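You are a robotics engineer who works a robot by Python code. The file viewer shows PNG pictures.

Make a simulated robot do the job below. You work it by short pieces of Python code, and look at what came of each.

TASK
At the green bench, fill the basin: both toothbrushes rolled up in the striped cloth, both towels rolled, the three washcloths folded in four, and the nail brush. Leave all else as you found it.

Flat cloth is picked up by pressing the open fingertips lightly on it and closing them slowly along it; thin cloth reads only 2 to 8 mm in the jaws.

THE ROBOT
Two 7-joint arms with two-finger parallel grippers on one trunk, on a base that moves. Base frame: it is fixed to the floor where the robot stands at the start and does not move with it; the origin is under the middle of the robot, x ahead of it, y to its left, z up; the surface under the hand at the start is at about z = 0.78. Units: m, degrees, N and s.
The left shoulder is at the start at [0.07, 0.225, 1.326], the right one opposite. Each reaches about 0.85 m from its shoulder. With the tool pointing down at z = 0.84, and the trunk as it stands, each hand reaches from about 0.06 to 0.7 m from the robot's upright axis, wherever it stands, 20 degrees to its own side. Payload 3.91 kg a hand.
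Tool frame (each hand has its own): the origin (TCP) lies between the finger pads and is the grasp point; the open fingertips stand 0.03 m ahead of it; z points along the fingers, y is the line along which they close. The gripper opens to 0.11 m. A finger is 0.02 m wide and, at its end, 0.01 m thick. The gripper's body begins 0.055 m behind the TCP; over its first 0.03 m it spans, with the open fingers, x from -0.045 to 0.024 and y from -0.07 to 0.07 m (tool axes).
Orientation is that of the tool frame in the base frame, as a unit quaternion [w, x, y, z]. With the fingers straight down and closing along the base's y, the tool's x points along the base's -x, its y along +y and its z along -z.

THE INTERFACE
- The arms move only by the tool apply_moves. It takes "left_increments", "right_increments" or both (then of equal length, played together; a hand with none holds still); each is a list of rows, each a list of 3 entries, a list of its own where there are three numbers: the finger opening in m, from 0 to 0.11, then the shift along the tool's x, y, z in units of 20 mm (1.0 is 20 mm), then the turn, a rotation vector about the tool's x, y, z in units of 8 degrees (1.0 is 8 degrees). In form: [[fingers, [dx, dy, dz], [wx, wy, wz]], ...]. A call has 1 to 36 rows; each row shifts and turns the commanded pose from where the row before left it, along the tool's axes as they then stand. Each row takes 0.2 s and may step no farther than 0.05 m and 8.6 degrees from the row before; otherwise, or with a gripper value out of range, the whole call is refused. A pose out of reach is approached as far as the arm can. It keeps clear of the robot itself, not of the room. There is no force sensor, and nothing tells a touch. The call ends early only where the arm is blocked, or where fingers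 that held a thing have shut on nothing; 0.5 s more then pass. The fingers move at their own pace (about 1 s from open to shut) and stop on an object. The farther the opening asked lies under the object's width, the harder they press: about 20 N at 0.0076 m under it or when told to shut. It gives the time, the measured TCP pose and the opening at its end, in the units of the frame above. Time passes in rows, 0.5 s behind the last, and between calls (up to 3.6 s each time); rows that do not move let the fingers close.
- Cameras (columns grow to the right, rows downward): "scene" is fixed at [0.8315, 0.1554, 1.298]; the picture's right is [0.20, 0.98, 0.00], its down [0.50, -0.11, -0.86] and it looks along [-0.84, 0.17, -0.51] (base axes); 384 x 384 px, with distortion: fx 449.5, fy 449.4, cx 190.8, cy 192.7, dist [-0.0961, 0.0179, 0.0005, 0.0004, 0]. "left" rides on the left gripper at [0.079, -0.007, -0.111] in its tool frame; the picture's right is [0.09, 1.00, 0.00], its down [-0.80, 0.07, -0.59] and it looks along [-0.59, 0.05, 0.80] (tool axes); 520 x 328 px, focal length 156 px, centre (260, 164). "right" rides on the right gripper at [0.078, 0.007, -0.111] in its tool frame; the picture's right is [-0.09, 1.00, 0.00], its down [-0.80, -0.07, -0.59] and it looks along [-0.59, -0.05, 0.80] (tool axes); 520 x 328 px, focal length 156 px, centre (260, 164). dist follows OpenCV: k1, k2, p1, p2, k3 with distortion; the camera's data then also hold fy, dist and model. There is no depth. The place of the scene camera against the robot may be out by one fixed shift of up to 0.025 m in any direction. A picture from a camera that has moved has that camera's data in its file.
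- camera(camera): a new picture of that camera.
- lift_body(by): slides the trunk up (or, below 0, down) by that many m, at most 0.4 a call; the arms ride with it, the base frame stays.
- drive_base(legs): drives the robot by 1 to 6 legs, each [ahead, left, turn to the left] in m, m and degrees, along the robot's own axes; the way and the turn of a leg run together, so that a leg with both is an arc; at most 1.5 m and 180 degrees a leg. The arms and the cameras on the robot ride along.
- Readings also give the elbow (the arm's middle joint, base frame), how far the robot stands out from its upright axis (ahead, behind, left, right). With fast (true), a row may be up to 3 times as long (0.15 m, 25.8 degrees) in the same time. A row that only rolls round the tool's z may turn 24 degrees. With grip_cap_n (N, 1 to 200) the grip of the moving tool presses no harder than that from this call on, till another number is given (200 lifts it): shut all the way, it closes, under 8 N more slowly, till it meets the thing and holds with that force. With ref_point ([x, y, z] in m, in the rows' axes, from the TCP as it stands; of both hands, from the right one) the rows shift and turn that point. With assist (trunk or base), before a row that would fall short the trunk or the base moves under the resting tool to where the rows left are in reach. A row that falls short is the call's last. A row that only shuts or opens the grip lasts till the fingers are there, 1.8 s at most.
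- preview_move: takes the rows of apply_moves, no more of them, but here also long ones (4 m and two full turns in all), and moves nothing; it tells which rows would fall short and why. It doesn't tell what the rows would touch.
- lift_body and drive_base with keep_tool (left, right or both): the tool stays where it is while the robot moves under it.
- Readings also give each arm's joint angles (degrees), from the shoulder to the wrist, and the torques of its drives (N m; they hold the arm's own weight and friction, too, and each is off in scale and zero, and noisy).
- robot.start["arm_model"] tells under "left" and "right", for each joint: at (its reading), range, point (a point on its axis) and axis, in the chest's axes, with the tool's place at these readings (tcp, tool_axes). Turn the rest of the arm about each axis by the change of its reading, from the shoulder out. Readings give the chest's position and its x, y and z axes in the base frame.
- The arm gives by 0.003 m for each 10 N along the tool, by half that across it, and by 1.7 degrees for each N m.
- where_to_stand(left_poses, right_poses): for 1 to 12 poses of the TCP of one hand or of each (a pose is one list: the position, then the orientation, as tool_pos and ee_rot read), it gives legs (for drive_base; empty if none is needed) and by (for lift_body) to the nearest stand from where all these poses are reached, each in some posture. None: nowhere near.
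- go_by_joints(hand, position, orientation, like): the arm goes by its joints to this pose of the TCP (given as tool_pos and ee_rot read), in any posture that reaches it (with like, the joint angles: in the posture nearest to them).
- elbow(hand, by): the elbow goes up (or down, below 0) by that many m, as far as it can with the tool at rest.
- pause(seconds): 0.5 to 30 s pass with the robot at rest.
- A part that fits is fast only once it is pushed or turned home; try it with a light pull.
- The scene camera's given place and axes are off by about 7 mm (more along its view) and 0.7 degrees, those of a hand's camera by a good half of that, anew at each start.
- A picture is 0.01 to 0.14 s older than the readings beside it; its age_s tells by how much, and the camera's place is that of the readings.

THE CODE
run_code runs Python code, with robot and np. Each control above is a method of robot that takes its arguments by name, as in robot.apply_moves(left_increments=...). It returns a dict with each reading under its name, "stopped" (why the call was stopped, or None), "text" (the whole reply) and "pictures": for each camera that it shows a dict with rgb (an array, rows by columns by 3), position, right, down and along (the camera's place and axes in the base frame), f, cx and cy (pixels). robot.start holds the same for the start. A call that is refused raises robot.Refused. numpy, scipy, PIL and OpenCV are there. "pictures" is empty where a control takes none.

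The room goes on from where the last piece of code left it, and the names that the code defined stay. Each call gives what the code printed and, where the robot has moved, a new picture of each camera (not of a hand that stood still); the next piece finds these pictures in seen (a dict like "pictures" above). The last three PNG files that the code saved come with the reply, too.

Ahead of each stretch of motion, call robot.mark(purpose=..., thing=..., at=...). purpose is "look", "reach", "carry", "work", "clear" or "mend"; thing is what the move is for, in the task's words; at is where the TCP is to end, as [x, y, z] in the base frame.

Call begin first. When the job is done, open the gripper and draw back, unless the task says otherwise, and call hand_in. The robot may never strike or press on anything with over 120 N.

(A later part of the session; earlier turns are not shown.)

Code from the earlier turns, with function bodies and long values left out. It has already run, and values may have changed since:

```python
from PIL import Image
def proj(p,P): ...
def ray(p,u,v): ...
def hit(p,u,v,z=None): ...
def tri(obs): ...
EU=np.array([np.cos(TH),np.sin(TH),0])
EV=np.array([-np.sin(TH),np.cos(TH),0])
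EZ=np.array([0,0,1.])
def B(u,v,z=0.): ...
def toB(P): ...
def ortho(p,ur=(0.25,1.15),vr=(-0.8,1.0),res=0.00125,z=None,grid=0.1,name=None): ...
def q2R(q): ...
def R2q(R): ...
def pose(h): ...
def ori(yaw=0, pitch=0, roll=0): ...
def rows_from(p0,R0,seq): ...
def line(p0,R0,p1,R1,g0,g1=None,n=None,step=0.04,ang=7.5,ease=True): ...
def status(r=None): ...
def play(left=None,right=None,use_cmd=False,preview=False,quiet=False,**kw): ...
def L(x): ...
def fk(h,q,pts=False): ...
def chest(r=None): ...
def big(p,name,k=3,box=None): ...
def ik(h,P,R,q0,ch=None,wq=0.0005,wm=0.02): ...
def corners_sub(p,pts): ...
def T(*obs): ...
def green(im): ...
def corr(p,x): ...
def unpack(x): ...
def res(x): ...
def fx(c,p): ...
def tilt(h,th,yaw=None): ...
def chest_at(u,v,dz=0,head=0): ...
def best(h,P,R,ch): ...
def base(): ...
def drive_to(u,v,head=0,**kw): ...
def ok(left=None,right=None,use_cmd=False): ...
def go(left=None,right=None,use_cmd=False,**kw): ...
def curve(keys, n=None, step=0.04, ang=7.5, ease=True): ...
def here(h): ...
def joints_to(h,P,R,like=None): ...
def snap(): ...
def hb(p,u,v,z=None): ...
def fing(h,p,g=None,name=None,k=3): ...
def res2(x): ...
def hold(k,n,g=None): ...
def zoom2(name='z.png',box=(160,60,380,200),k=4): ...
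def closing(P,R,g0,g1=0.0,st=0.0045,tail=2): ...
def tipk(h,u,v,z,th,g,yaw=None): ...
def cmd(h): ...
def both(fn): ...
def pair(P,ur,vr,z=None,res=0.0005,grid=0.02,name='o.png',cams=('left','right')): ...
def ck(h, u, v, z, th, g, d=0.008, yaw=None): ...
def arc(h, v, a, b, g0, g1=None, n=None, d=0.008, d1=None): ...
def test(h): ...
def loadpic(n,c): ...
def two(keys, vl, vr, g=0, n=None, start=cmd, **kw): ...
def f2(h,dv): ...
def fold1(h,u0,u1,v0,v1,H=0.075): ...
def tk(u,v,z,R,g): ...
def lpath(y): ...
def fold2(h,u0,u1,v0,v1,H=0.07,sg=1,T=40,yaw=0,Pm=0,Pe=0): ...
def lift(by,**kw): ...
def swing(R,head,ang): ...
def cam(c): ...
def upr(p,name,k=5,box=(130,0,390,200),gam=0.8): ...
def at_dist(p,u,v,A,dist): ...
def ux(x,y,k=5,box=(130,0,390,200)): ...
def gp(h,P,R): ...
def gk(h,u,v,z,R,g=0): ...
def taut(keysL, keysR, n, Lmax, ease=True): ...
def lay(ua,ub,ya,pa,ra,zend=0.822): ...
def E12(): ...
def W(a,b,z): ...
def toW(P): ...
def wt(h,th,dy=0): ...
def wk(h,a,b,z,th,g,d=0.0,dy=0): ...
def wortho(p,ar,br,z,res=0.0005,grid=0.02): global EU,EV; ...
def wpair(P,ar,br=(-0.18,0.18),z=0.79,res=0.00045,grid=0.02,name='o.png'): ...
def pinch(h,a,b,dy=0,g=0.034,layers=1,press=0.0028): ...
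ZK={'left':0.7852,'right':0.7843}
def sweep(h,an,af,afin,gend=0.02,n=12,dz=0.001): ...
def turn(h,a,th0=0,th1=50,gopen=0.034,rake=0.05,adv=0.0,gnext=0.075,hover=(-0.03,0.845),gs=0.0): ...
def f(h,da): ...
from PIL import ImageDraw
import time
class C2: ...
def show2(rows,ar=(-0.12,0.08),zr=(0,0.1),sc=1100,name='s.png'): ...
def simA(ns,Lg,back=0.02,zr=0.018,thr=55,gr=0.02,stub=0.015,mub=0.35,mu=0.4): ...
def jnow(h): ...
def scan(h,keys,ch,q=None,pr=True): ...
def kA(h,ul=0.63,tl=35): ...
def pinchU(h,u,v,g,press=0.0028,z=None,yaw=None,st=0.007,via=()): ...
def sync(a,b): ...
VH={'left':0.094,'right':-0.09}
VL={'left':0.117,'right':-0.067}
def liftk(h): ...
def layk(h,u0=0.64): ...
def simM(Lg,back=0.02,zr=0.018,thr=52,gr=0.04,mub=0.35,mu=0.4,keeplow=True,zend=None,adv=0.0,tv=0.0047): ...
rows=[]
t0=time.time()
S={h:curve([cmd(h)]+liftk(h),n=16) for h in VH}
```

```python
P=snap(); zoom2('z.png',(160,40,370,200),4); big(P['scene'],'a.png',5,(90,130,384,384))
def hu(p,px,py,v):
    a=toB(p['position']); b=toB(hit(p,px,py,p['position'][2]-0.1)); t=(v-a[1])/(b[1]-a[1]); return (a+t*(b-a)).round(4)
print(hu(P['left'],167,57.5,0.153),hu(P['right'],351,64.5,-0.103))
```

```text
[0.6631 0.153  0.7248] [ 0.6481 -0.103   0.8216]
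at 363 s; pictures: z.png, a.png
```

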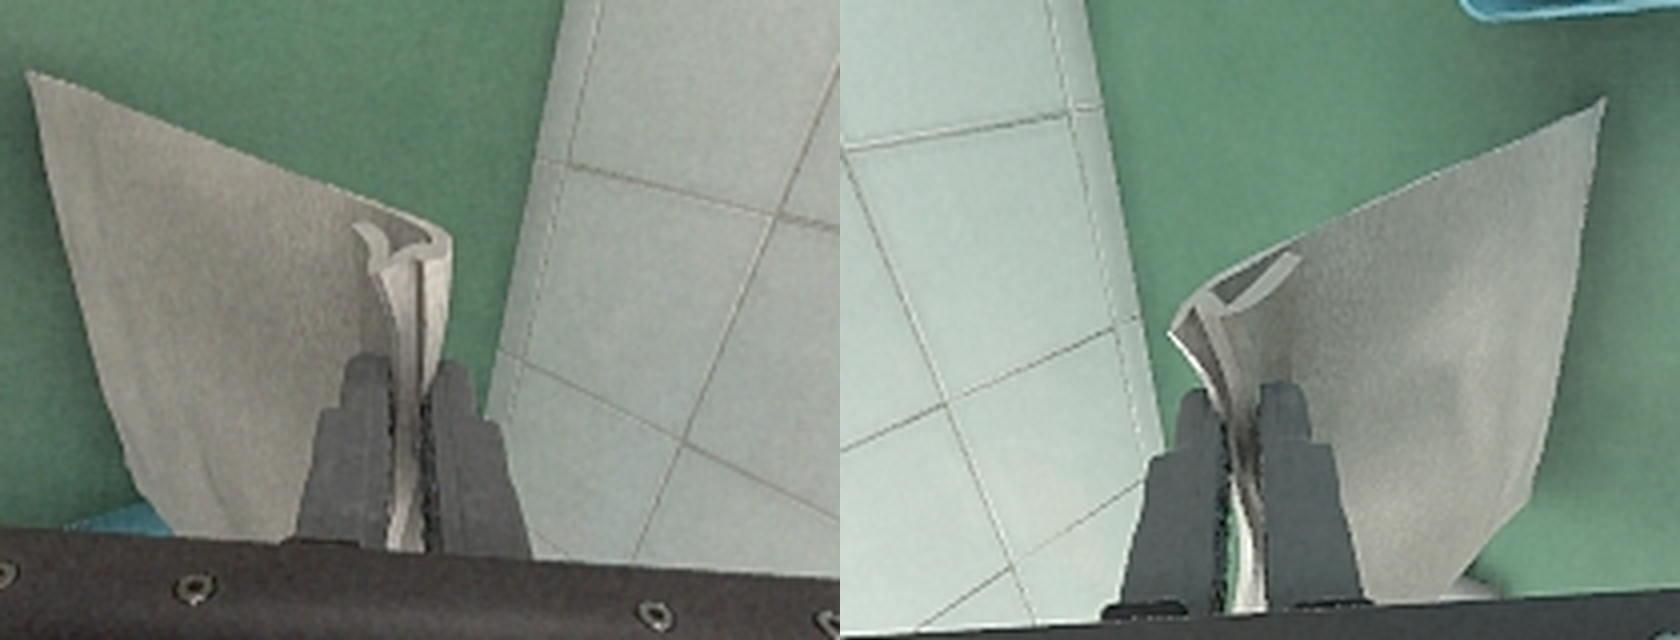

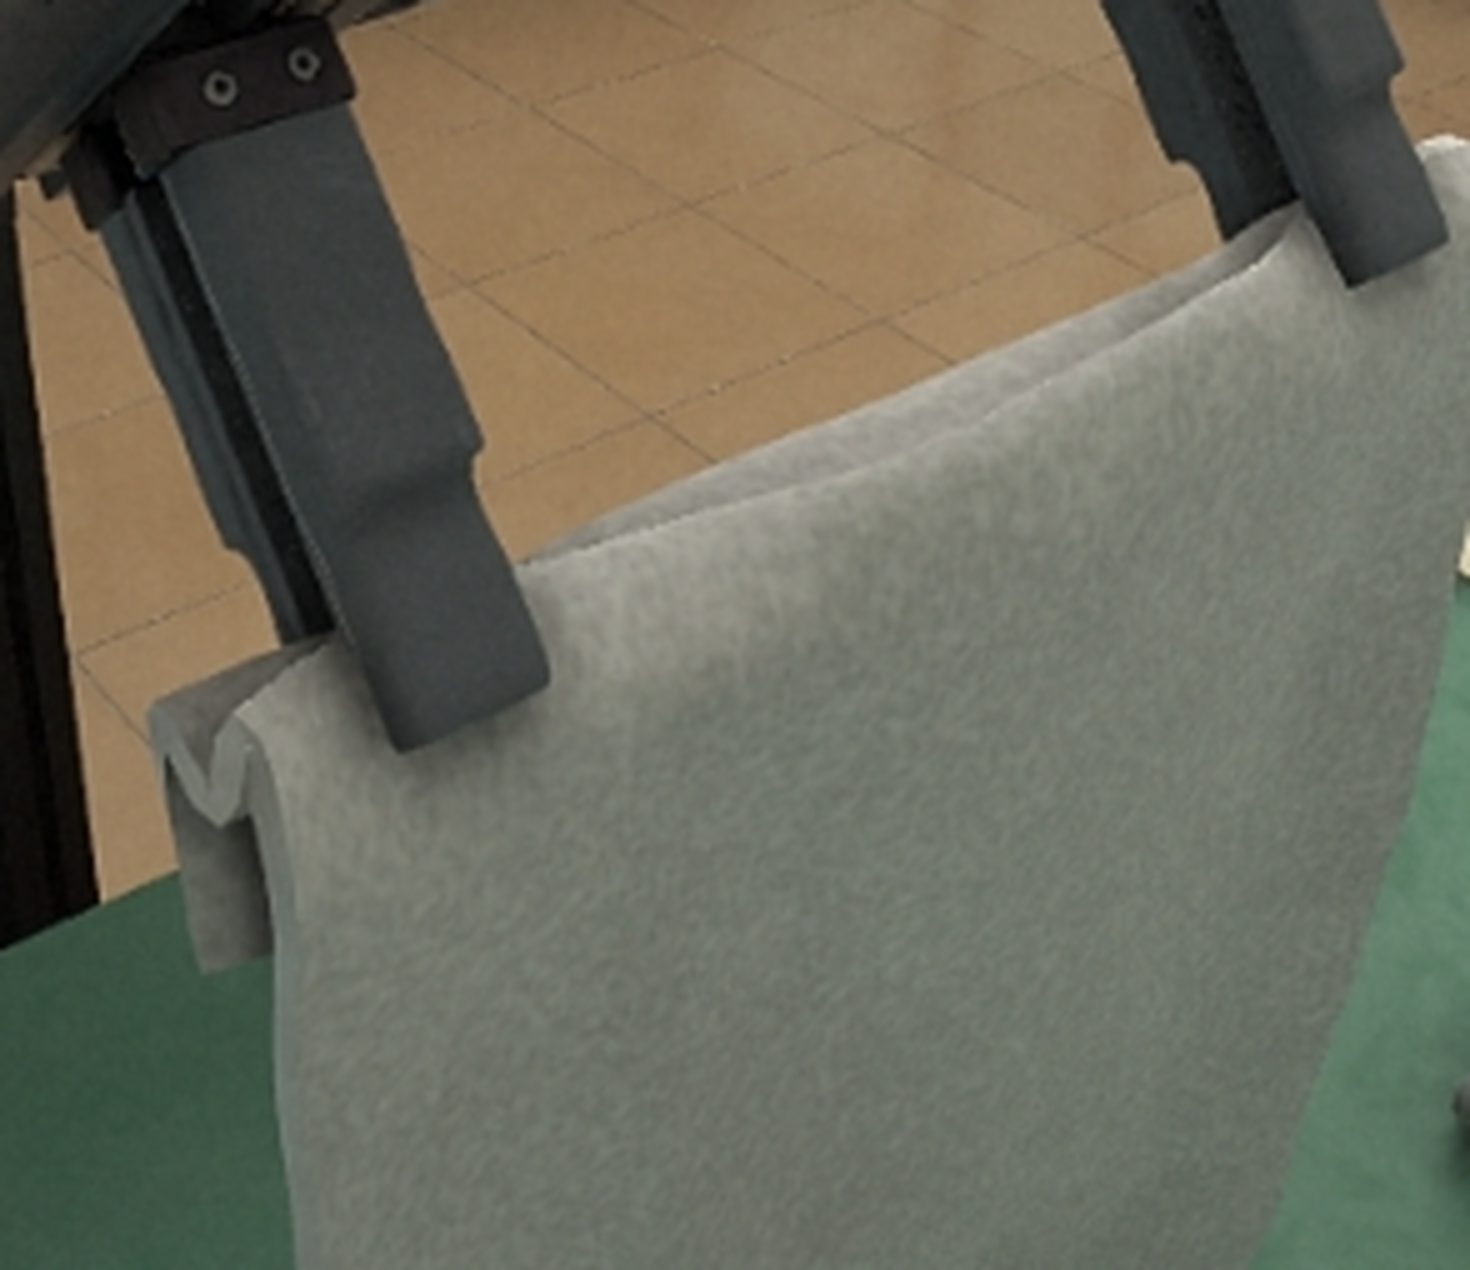

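```python
def layk(h,u0=0.64):
    v=VL[h]; return [tipk(h,u0+0.04,v,1.095,40,0),tipk(h,u0+0.10,v,1.035,39,0),tipk(h,u0+0.22,v,0.912,37,0),tipk(h,u0+0.295,v,0.832,37,0)]
S={}
for h in VH:
    s=curve([cmd(h)]+layk(h),n=17); s+=curve([s[-1],tipk(h,0.927,VL[h],0.815,44,0),tipk(h,0.911,VL[h],0.7995+(ZK[h]-0.785),52,0)],n=6); S[h]=s
robot.mark(purpose='work',thing='white towel',at=L(S['left'][-1][0]))
go(S['left'],S['right'],use_cmd=True);
```

```text
left uvz [0.8863 0.1165 0.8184] z-axis [ 0.79 -0.   -0.62] y-axis [0.62 0.   0.79] w 0.0076 j [27.2, -4.6, -21.2, 46.4, 14.0, -23.7, -77.9]
right uvz [ 0.8873 -0.0672  0.8172] z-axis [ 0.79  0.   -0.62] y-axis [-0.62  0.   -0.79] w 0.0073 j [67.6, 4.8, -127.8, 43.5, -10.5, -29.7, 43.5]
t 368.5 base uv [0.182 0.019] head -0.5 chest z 1.3139 stopped None
at 369 s; pictures: scene, right, left
```

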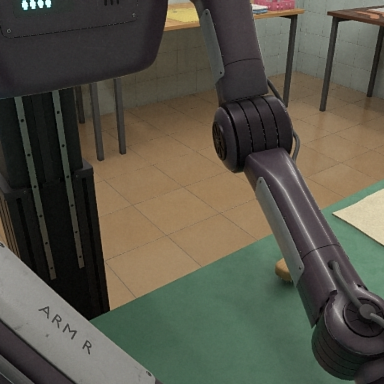

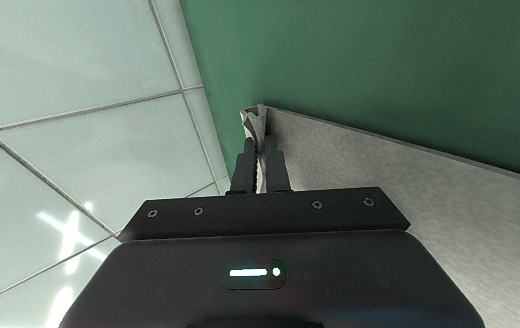

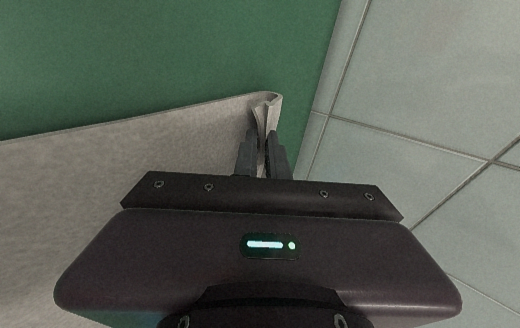

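```python
import cv2
def sidev(p,v,ur,zr,res=0.0002):
    us=np.arange(ur[0],ur[1],res); zs=np.arange(zr[1],zr[0],-res); U,Z=np.meshgrid(us,zs)
    Pw=U[...,None]*EU+v*EV+Z[...,None]*EZ; d=Pw-p['position']; x=d@p['right']; y=d@p['down']; w=d@p['along']
    im=cv2.remap(p['rgb'],(p['cx']+p['f']*x/w).astype(np.float32),(p['cy']+p['f']*y/w).astype(np.float32),cv2.INTER_CUBIC)
    im=Image.fromarray((255*(im/255.)**0.75).astype(np.uint8)); dr=ImageDraw.Draw(im)
    for u in np.arange(np.ceil(ur[0]/0.02)*0.02,ur[1],0.02):
        x=(u-ur[0])/res; dr.line([(x,0),(x,12)],fill='yellow'); dr.text((x+2,0),'%.2f'%u,fill='yellow')
    for z in np.arange(np.ceil(zr[0]/0.01)*0.01,zr[1],0.01):
        y=(zr[1]-z)/res; dr.line([(0,y),(14,y)],fill='yellow'); dr.text((16,y-5),'%.2f'%z,fill='yellow')
    return np.array(im)
def sides(P,vl,vr,ur,zr=(0.765,0.85),res=0.0002,name='s.png'):
    Image.fromarray(np.hstack([sidev(P['left'],vl,ur,zr,res),sidev(P['right'],vr,ur,zr,res)])).save(name)
P=snap(); sides(P,0.153,-0.103,(0.83,0.98)); zoom2('z.png',(200,70,320,170),7)
```

```text
at 369 s; pictures: s.png, z.png
```

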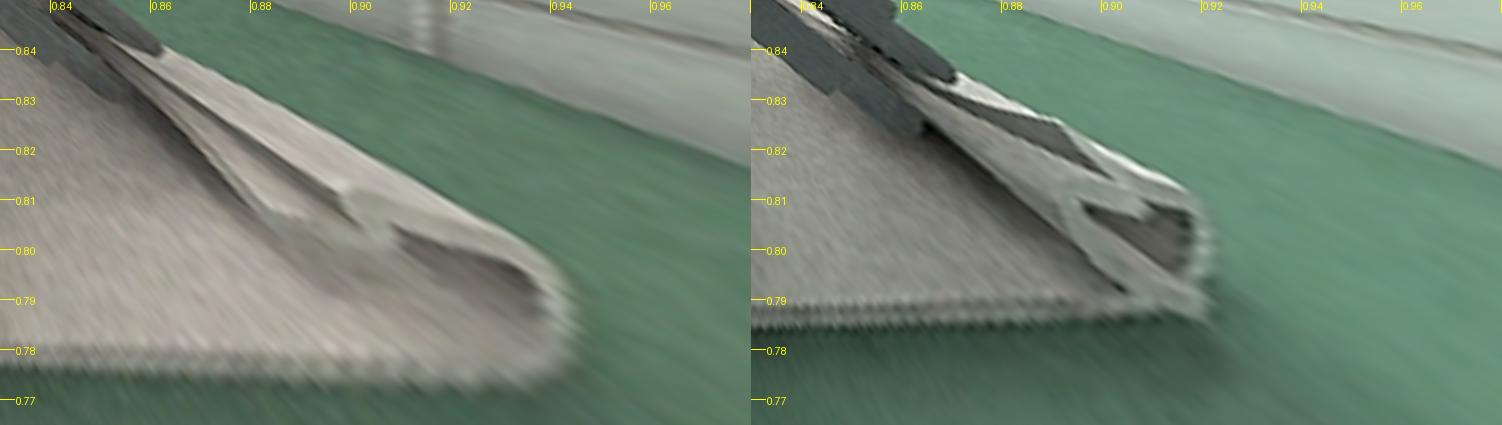

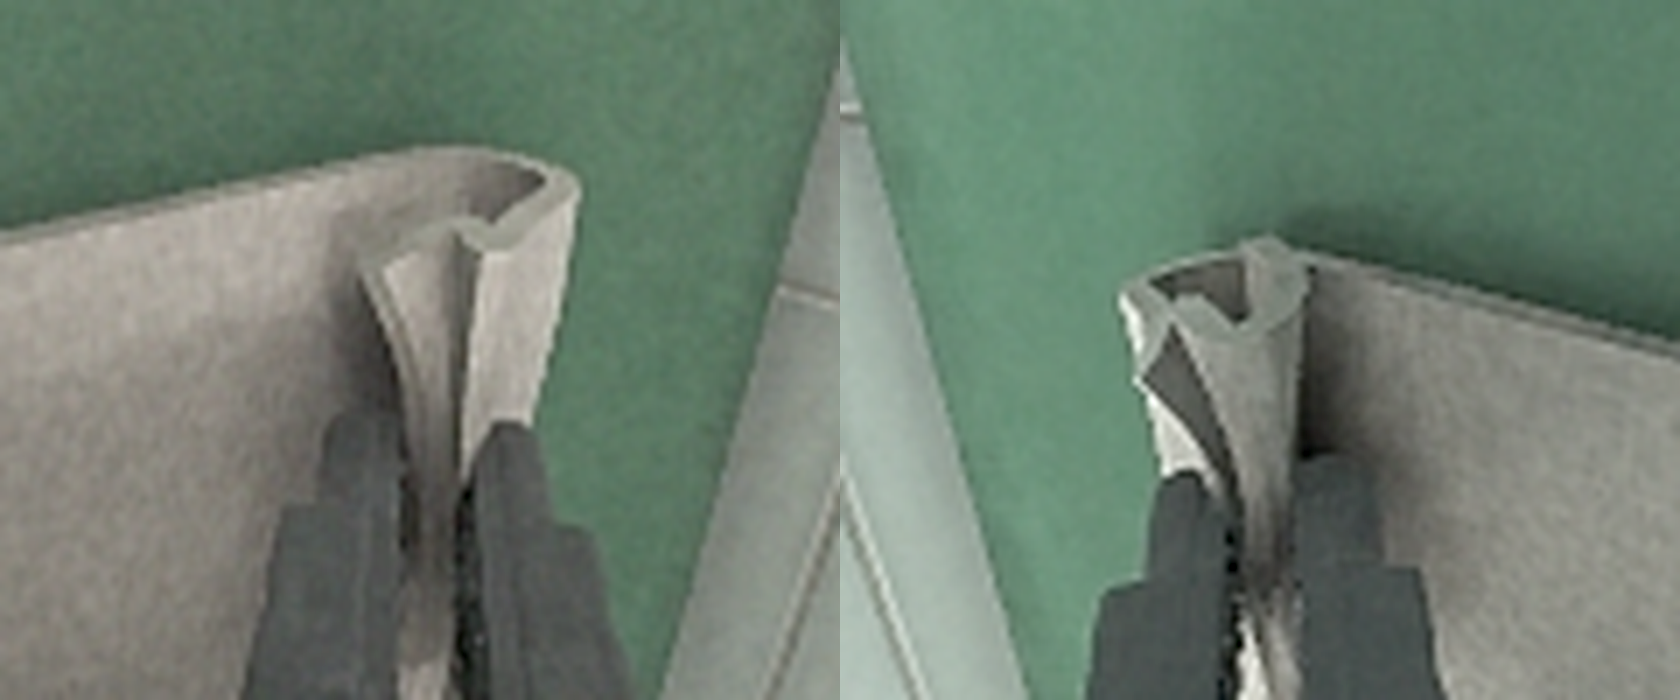

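```python
def release_side(h,u,v,z,th,g0,g1,out):
    sg=1 if h=='left' else -1; c,s_=np.cos(np.radians(th)),np.sin(np.radians(th)); s=[]
    for i in (1,2,3):
        g=g0+(g1-g0)*i/3; s.append(tipk(h,u+c*(g-g0)/2,v,z+s_*(g-g0)/2,th,g))
    u1,z1=u+c*(g1-g0)/2,z+s_*(g1-g0)/2
    s+=hold(s[-1],1); s+=curve([s[-1],tipk(h,u1,v+sg*out,z1,th,g1)],n=7)
    return s
S={h:release_side(h,0.911,VL[h],0.7995+(ZK[h]-0.785),52,0.0075,0.027,0.062) for h in VH}
robot.mark(purpose='clear',thing='white towel',at=L(S['left'][-1][0]))
go(S['left'],S['right'],use_cmd=True);
```

```text
left uvz [0.8928 0.1788 0.8259] z-axis [ 0.79  0.   -0.62] y-axis [ 0.62 -0.    0.79] w 0.0265 j [25.6, 1.7, -17.4, 51.5, 7.1, -25.4, -76.6]
right uvz [ 0.8938 -0.1291  0.825 ] z-axis [ 0.79  0.   -0.61] y-axis [-0.61  0.   -0.79] w 0.0273 j [68.4, 14.7, -124.2, 49.5, -5.7, -28.1, 35.9]
t 371.1 base uv [0.182 0.019] head -0.5 chest z 1.3138 stopped None
at 371 s; pictures: scene, right, left
```

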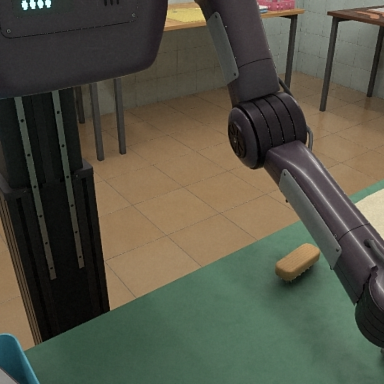

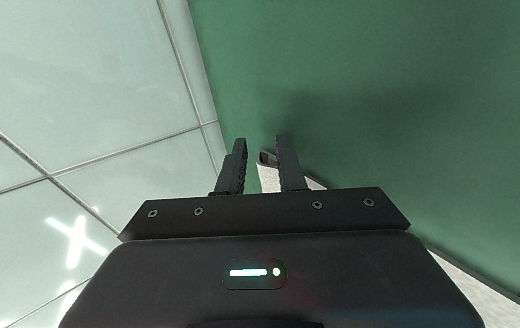

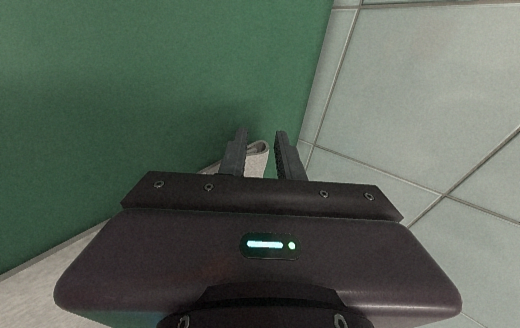

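```python
S={h:curve([cmd(h),tipk(h,0.895,VL[h]+sg*0.06,0.835,45,0.03),tipk(h,0.80,VL[h]+sg*0.02,0.865,12,0.052)],n=10) for h,sg in (('left',1),('right',-1))}
robot.mark(purpose='reach',thing='white towel',at=L(S['left'][-1][0]))
go(S['left'],S['right'],use_cmd=True);
```

```text
left uvz [0.794  0.1375 0.8942] z-axis [ 0.21 -0.   -0.98] y-axis [ 0.98 -0.    0.21] w 0.0524 j [25.1, -3.3, -12.9, 72.8, 1.9, -85.8, -78.5]
right uvz [ 0.7933 -0.0866  0.8953] z-axis [ 0.21  0.   -0.98] y-axis [-0.98 -0.   -0.21] w 0.0521 j [81.2, 15.4, -108.1, 61.2, -59.6, -7.0, 46.8]
t 374.2 base uv [0.182 0.019] head -0.5 chest z 1.3148 stopped None
at 374 s; pictures: scene, right, left
```

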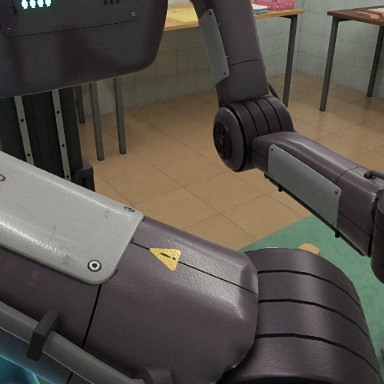

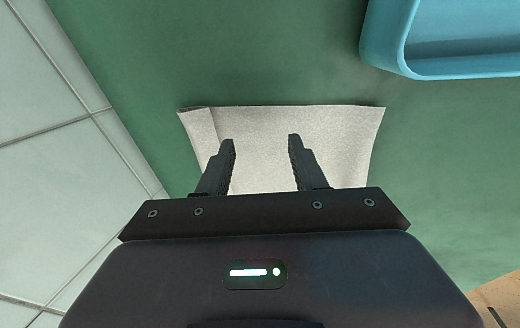

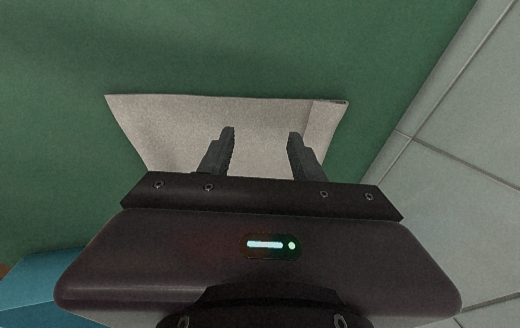

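```python
P=snap(); pair(P,(0.6,1.0),(-0.15,0.2),0.785); sides(P,0.153,-0.103,(0.84,0.99))
```

```text
at 374 s; pictures: o.png, s.png
```

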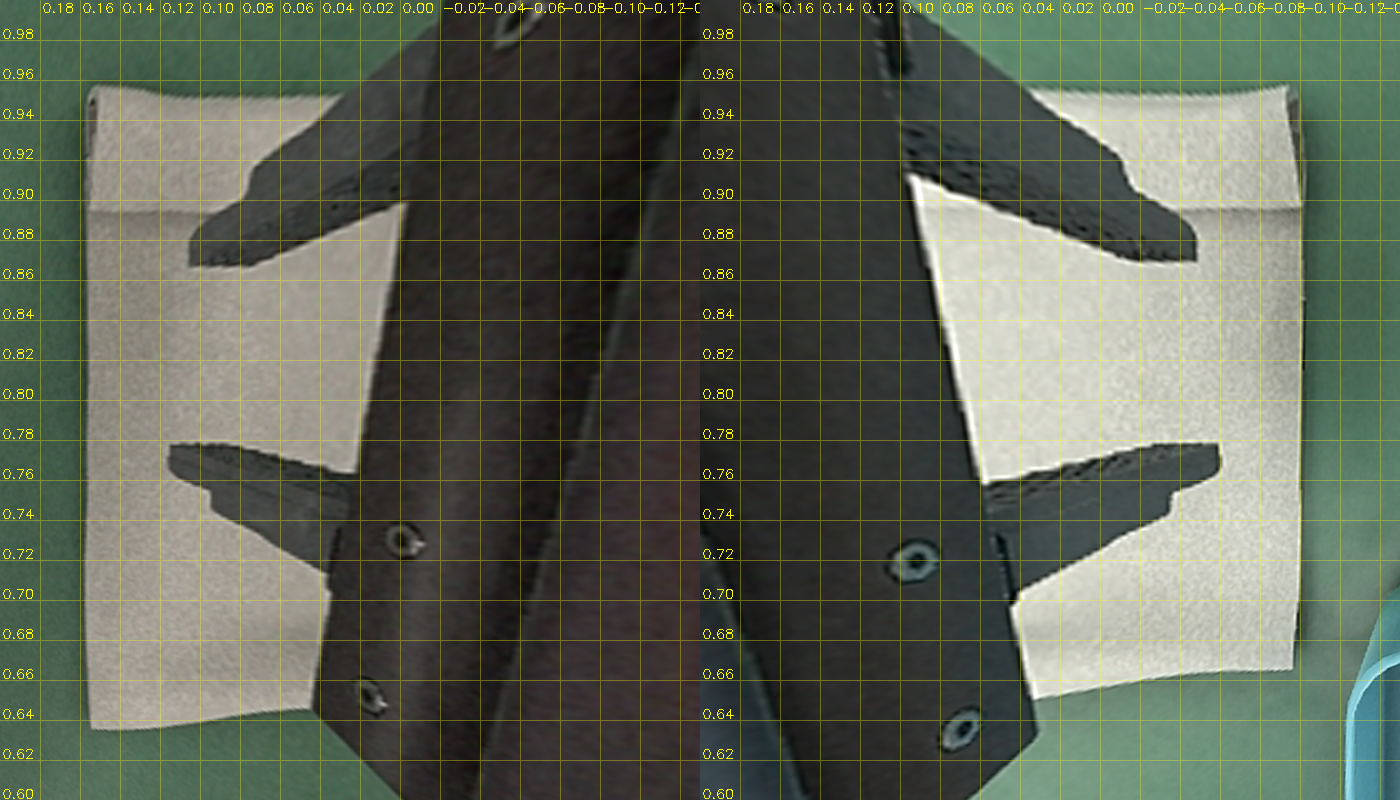

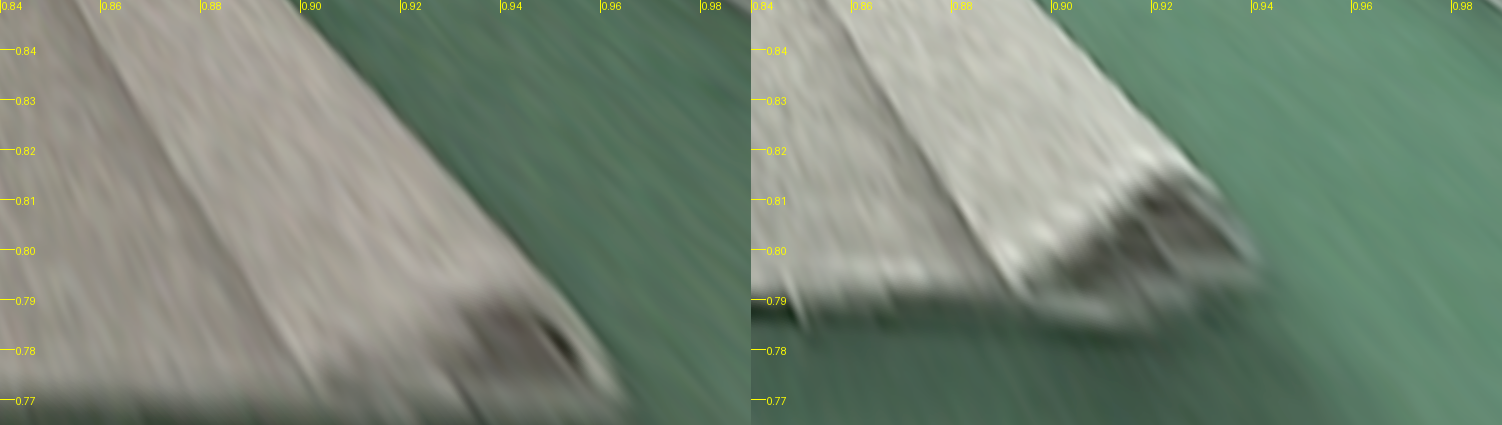

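```python
import copy
def core0(Lg):
    c=simM(Lg,0.02,0.02,gr=0.028); c.frames=[]; return c
C0={Lg:core0(Lg) for Lg in (0.018,)}
c=C0[0.018]; print(c.x.round(3).tolist())
def near(c): 
    m=c.x[:,1]>0.005; return c.x[m,0].min(),c.x[m,0].max(),c.x[:,1].max()
print(near(c))
def rake(c,z,d,th=0,x0=-0.012):
    c=copy.deepcopy(c); a0,a1,hh=near(c); c.fp=None; c.frames=[]
    c.run([(0.01,a1+x0,0.05,th,0.0),(0.3,a1+x0,z,th,0.0)],shots=0)
    for k in (1,2,3,4): c.run([(0.3,a1+x0-d*k/4,z+0.001*k,th,0.0)])
    c.run([(0.2,a1+x0-d,0.06,th,0.0)],shots=0); c.run([(0.5,a1+x0-d,0.06,th,0.0)]); return c
rows=[]
for z,d,x0 in ((0.014,0.09,-0.012),(0.018,0.09,-0.012),(0.016,0.10,0.0),(0.012,0.10,0.012)):
    r=rake(c,z,d,x0=x0); rows.append(r.frames); print(np.round(near(r),3),r.x[-1].round(3))
show2(rows,ar=(-0.14,0.06),zr=(0,0.07),sc=1400)
```

```text
[[-0.004, 0.007], [-0.024, 0.007], [-0.044, 0.007], [-0.03, 0.022], [-0.01, 0.022], [0.01, 0.019], [0.02, 0.002], [0.0, 0.002], [-0.02, 0.002], [-0.04, 0.002], [-0.06, 0.002], [-0.08, 0.002], [-0.1, 0.002], [-0.12, 0.002], [-0.14, 0.002], [-0.16, 0.002], [-0.18, 0.002], [-0.2, 0.002], [-0.22, 0.002], [-0.239, 0.008], [-0.258, 0.002], [-0.238, 0.002]]
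(np.float64(-0.23915652784972163), np.float64(0.009561080169314767), np.float64(0.021855954756942783))
[-0.238 -0.007  0.019] [-0.238  0.002]
[-0.239 -0.007  0.02 ] [-0.238  0.002]
[-0.238 -0.006  0.02 ] [-0.237  0.002]
[-0.239 -0.009  0.018] [-0.238  0.002]
at 374 s; pictures: s.png
```

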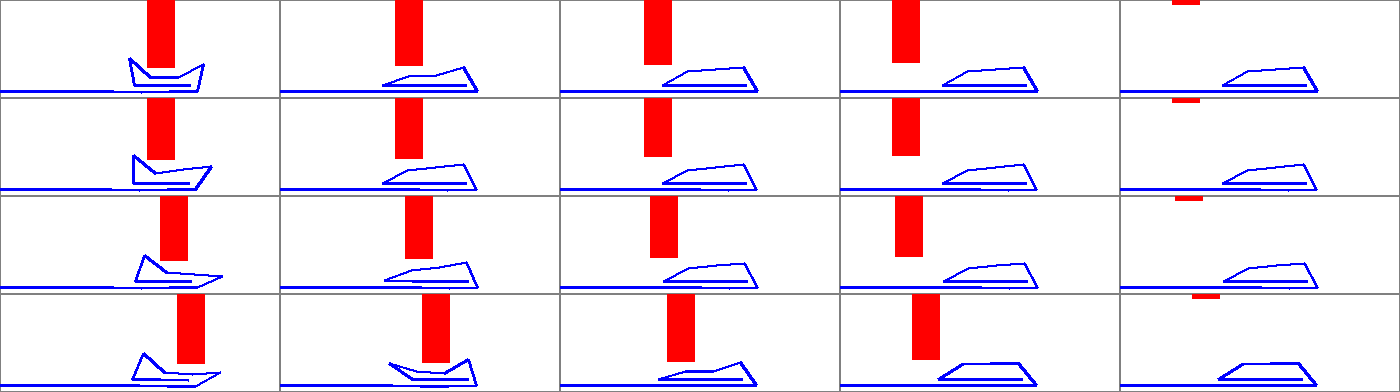

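```python
def near(c): 
    m=c.x[:,1]>0.0062; m[-3:]=False; return c.x[m,0].min(),c.x[m,0].max(),c.x[:,1].max()
X=C0[0.018].x.copy(); X[6:]=[(0.02-0.02*i,0.0024) for i in range(16)]
def wrapped(Lg=0.018,end=0.135):
    c=C2(X,Lg,mub=0.35,mu=0.4); c.run([(0.01,-0.28,0.5,0,0.0)],shots=0)
    # hold the last node far below a dummy hand
    c.grab([21]); o=0.5-0.0024
    path=[(-0.26,0.06),(-0.2,0.14),(-0.1,0.18),(0.0,0.17),(0.08,0.11),(end,0.03),(end+0.008,0.006)]
    c.run([(0.3,a,z+o,0,0.0) for a,z in path],shots=0); c.pin={}; c.run([(0.5,0,0.5,0,0)]); return c
cw=wrapped(); print(cw.x.round(3).tolist())
def cross(c,a,g0,g1,th0=0,th1=52,zt=0.007,sweep=0.16):
    c=copy.deepcopy(c); c.fp=None; c.frames=[]
    dz=lambda th,g:(g/2+0.005)*abs(np.sin(np.radians(th)))
    c.run([(0.01,a,0.08,th0,g0),(0.3,a,zt+dz(th0,g0),th0,g0),(0.7,a,zt+dz(th0,g1),th0,g1)]); c.frames=c.frames[1:]
    c.run([(0.6,a,0.19,10,g1),(0.3,a,0.19,10,g1)],shots=0); c.run([(0.8,a+sweep,0.035,20,g1)]); c.run([(0.6,a+sweep-0.01,0.006+dz(th1,g1)+0.005,th1,g1)])
    c.run([(0.3,a+sweep-0.01,0.006+dz(th1,g1+0.012)+0.005,th1,g1+0.012)],shots=0); c.fp=None; c.run([(0.8,1,1,0,0)])
    c.frames=c.frames[:2]+[(x-[sweep,0],F-[sweep,0]) for x,F in c.frames[2:]]; return c
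rows=[cw.frames]
for g1,th0 in ((0.04,0),(0.03,0),(0.03,-20)):
    r=cross(cw,-0.012,0.09,g1,th0); rows.append(r.frames); print(np.round(near(r),3),r.x[-1].round(3),r.turns())
show2(rows,ar=(-0.14,0.08),zr=(0,0.08),sc=1400)
```

```text
[[-0.004, 0.007], [-0.024, 0.007], [-0.044, 0.007], [-0.035, 0.024], [-0.017, 0.016], [0.002, 0.01], [0.021, 0.002], [0.001, 0.002], [-0.019, 0.002], [-0.039, 0.002], [-0.059, 0.002], [-0.053, 0.021], [-0.035, 0.029], [-0.016, 0.021], [0.003, 0.014], [0.021, 0.007], [0.041, 0.002], [0.061, 0.002], [0.081, 0.002], [0.101, 0.002], [0.121, 0.002], [0.141, 0.002]]
[-0.065  0.028  0.028] [0.128 0.002] -1.5003443548396296
[-0.071  0.022  0.029] [0.121 0.002] -1.5004255003063995
[-0.08   0.013  0.029] [0.113 0.002] -1.5004743264564973
at 374 s; pictures: s.png
```

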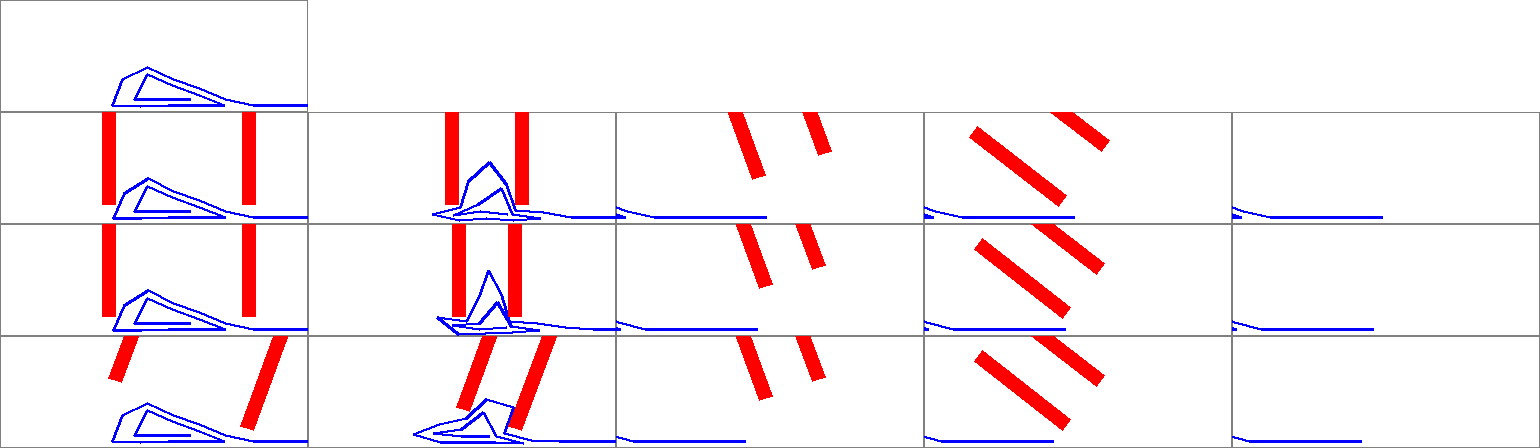

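```python
VH={'left':0.115,'right':-0.060}; S={}
for h in VH:
    z=ZK[h]; g=0.054; u=0.707
    s=curve([here(h),tipk(h,u,VH[h],z+0.012,0,g)],n=6); s+=line(*s[-1][:2],*tipk(h,u,VH[h],z-0.0028,0,g)[:2],g,n=3)
    s+=hold(s[-1],1)+closing(*s[-1],st=0.007,tail=2); S[h]=s
robot.mark(purpose='reach',thing='white towel',at=L(S['left'][-1][0]))
go(S['left'],S['right']);
```

```text
left uvz [0.7069 0.1147 0.8152] z-axis [-0.  0. -1.] y-axis [ 1.  0. -0.] w 0.007 j [16.6, -4.6, -15.3, 71.7, 1.9, -88.7, -75.6]
right uvz [ 0.7075 -0.0589  0.8156] z-axis [-0.  0. -1.] y-axis [-1.  0.  0.] w 0.0089 j [72.6, 10.1, -109.9, 57.6, -61.6, -2.8, 49.5]
t 385.7 base uv [0.182 0.019] head -0.5 chest z 1.3141 stopped None
at 386 s; pictures: scene, right, left
```

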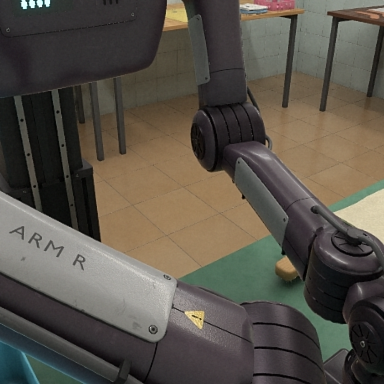

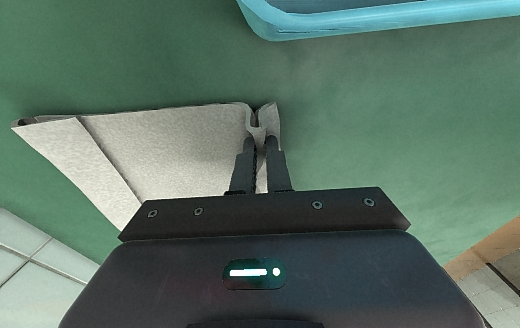

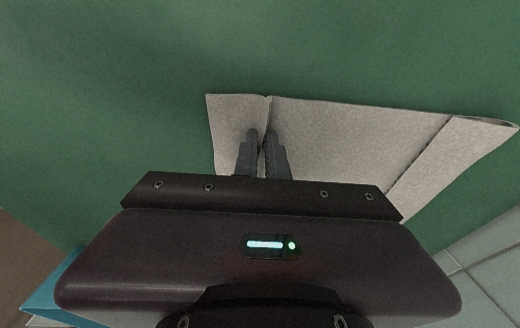

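```python
P=snap(); pair(P,(0.64,0.98),(-0.15,0.2),0.787); 
print(hb(P['left'],452,116,0.787),hb(P['left'],400,175,0.787),hb(P['right'],78,117,0.787),hb(P['right'],120,178,0.787))
```

```text
[0.8779 0.153  0.787 ] [0.8742 0.0819 0.787 ] [ 0.8685 -0.1017  0.787 ] [ 0.8769 -0.0286  0.787 ]
at 386 s; pictures: o.png
```

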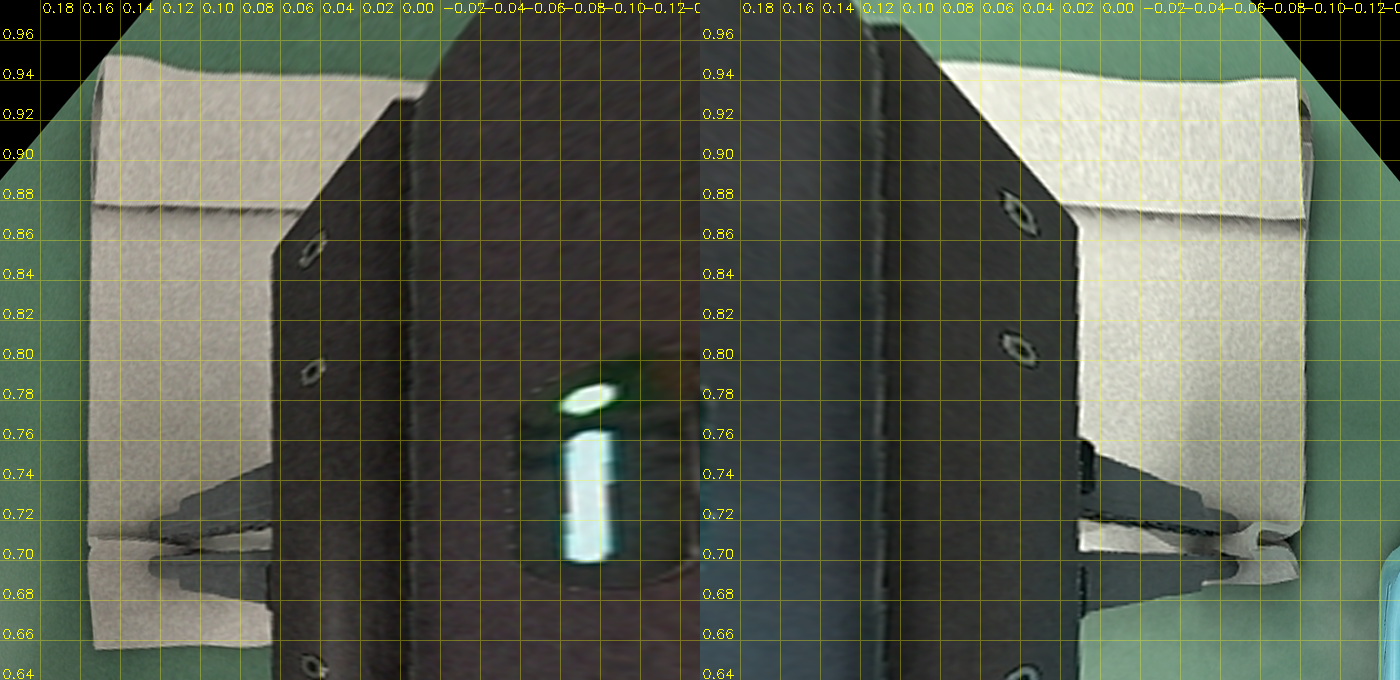

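```python
def wrapk(h,u0,un,Lf,dv=0.0):
    v=VH[h]+dv; z0=0.785
    ks=[tipk(h,un-Lf*np.cos(np.radians(a))*k,v,z0+Lf*np.sin(np.radians(a))*k,t,0) for a,k,t in ((25,0.95,0),(55,0.90,0),(90,0.86,4),(122,0.87,10),(150,0.87,15))]
    return ks+[tipk(h,un+Lf-0.030,v,0.806,17,0)]
S={}
for h in VH:
    s=curve([cmd(h),tipk(h,0.69,VH[h],0.792,0,0),tipk(h,0.548,VH[h]+0.004,0.796,0,0)],n=9)
    s+=curve([s[-1]]+wrapk(h,0.548,0.715,0.165,0.004),n=17); S[h]=s
robot.mark(purpose='work',thing='white towel',at=L(S['left'][-1][0]))
go(S['left'],S['right'],use_cmd=True);
```

```text
left uvz [0.8415 0.1194 0.8352] z-axis [ 0.29  0.   -0.96] y-axis [0.96 0.   0.29] w 0.0043 j [34.2, -5.4, -14.9, 49.5, 2.2, -67.6, -75.9]
right uvz [ 0.8419 -0.0573  0.8337] z-axis [ 0.29 -0.   -0.96] y-axis [-0.96  0.   -0.29] w 0.0073 j [72.3, -1.9, -113.6, 30.3, -49.5, -1.2, 39.2]
t 392.0 base uv [0.182 0.019] head -0.5 chest z 1.3142 stopped None
at 392 s; pictures: scene, right, left
```

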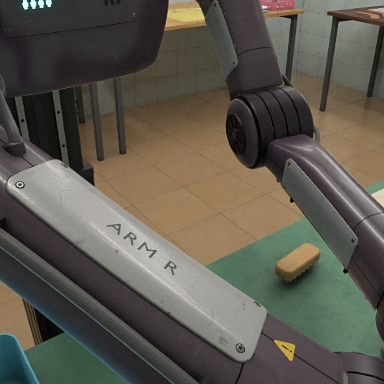

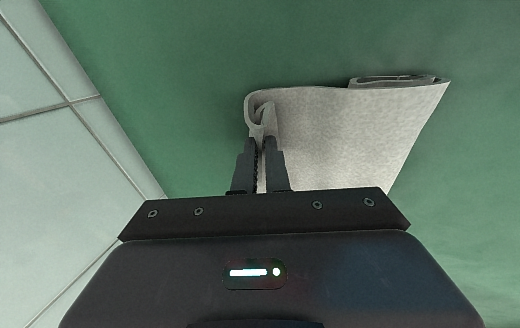

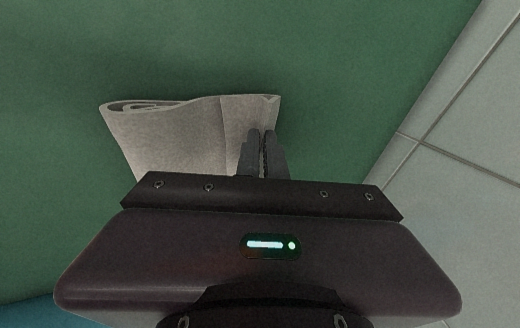

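```python
P=snap(); sides(P,0.159,-0.098,(0.68,0.88),res=0.00025); pair(P,(0.66,0.9),(-0.15,0.2),0.79)
big(P['left'],'a.png',6,(80,70,300,190))
```

```text
at 392 s; pictures: s.png, o.png, a.png
```

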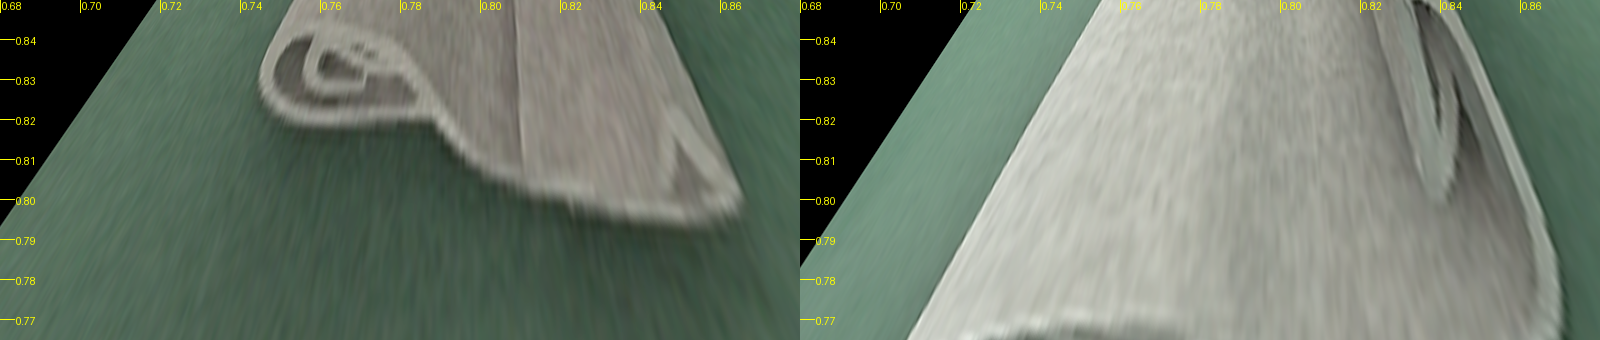

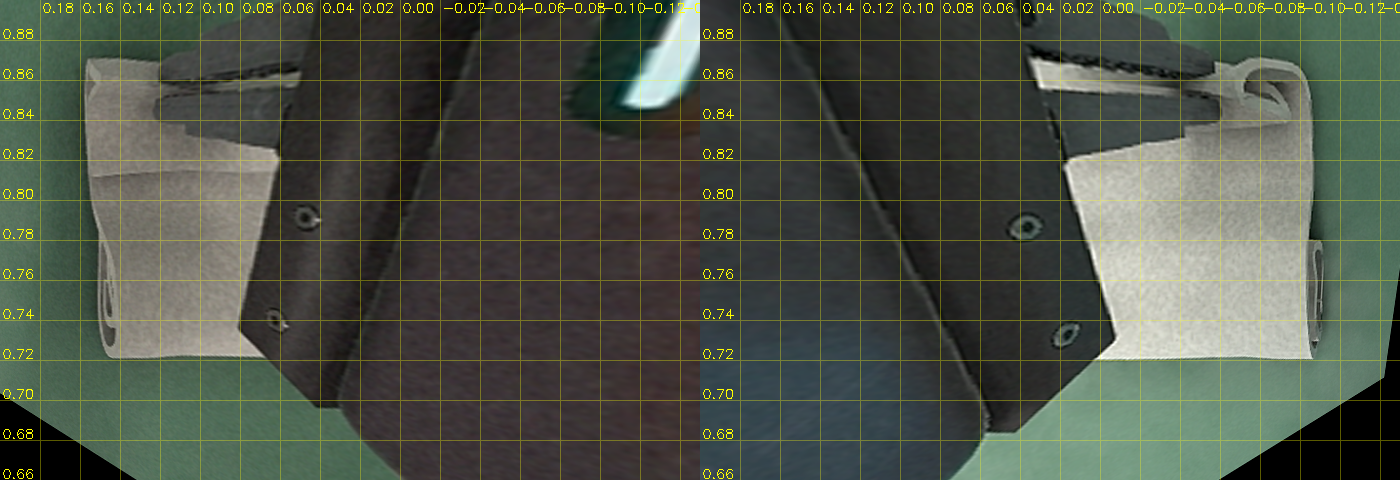

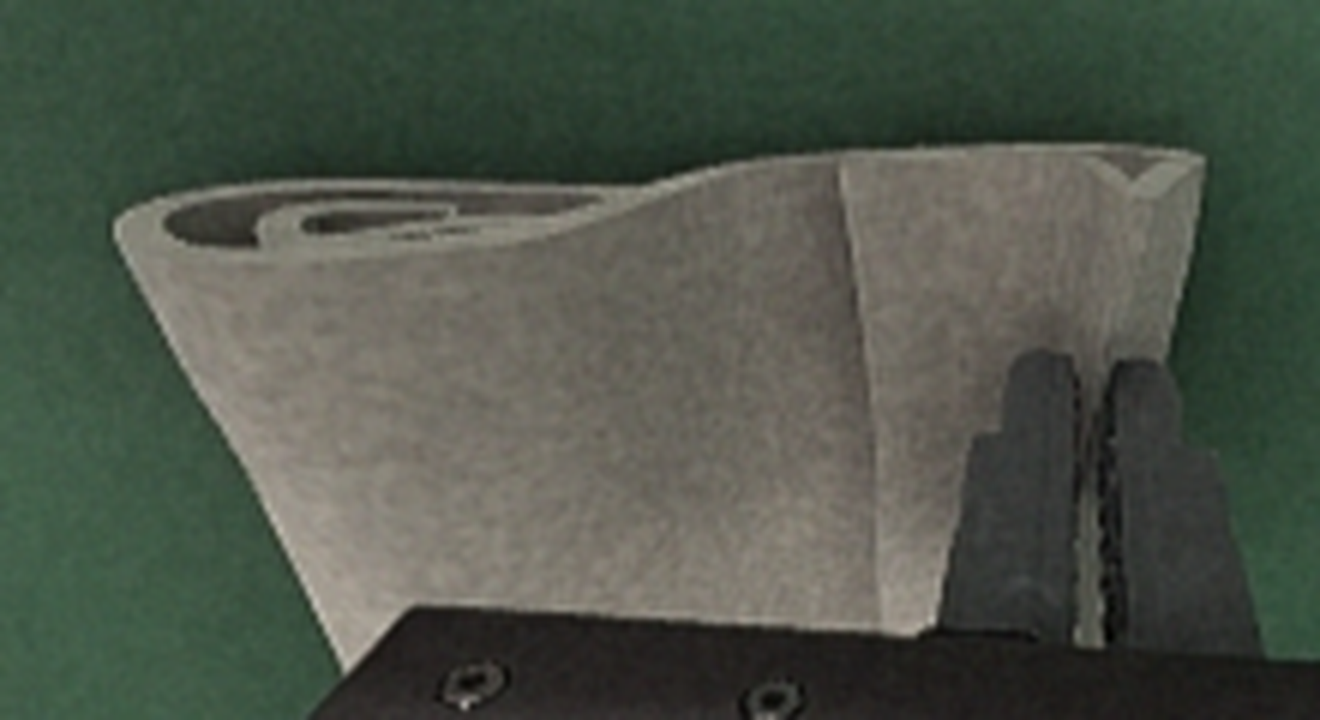

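```python
VN={'left':0.106,'right':-0.066}; S={}
for h in VH:
    v=VH[h]+0.004
    s=[tipk(h,0.85,v,0.806,17,0.014),tipk(h,0.851,v,0.806,17,0.03),tipk(h,0.852,v,0.807,17,0.04)]
    s+=curve([s[-1],tipk(h,0.852,v,0.84,17,0.045),tipk(h,0.785,VN[h],0.85,2,0.052)],n=8); S[h]=s
robot.mark(purpose='clear',thing='white towel',at=L(S['left'][-1][0]))
go(S['left'],S['right'],use_cmd=True);
```

```text
left uvz [0.7835 0.1059 0.8801] z-axis [ 0.03  0.01 -1.  ] y-axis [ 1.   -0.    0.03] w 0.051 j [31.0, -7.1, -13.4, 61.9, 0.3, -91.6, -75.0]
right uvz [ 0.7842 -0.067   0.8791] z-axis [ 0.03 -0.   -1.  ] y-axis [-1.    0.   -0.03] w 0.0518 j [79.2, 4.0, -110.3, 42.6, -66.2, 6.4, 42.2]
t 399.7 base uv [0.182 0.019] head -0.5 chest z 1.3147 stopped None
at 400 s; pictures: scene, right, left
```

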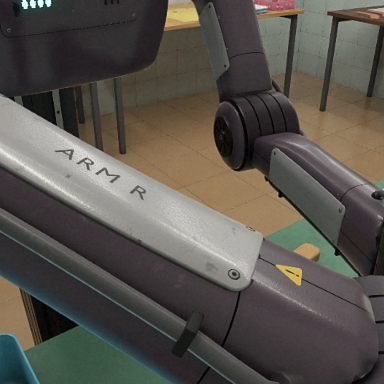

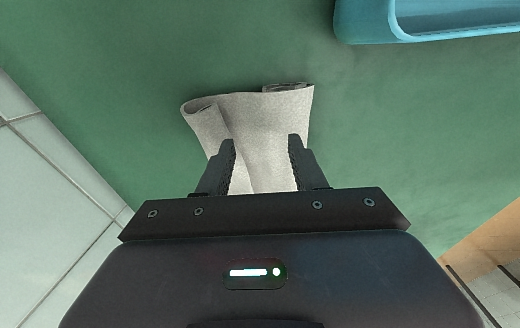

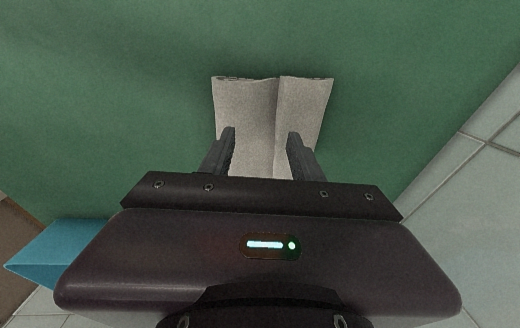

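```python
P=snap(); pair(P,(0.68,0.98),(-0.15,0.2),0.785); zoom2('z.png',(150,50,400,200),3)
```

```text
at 400 s; pictures: o.png, z.png
```

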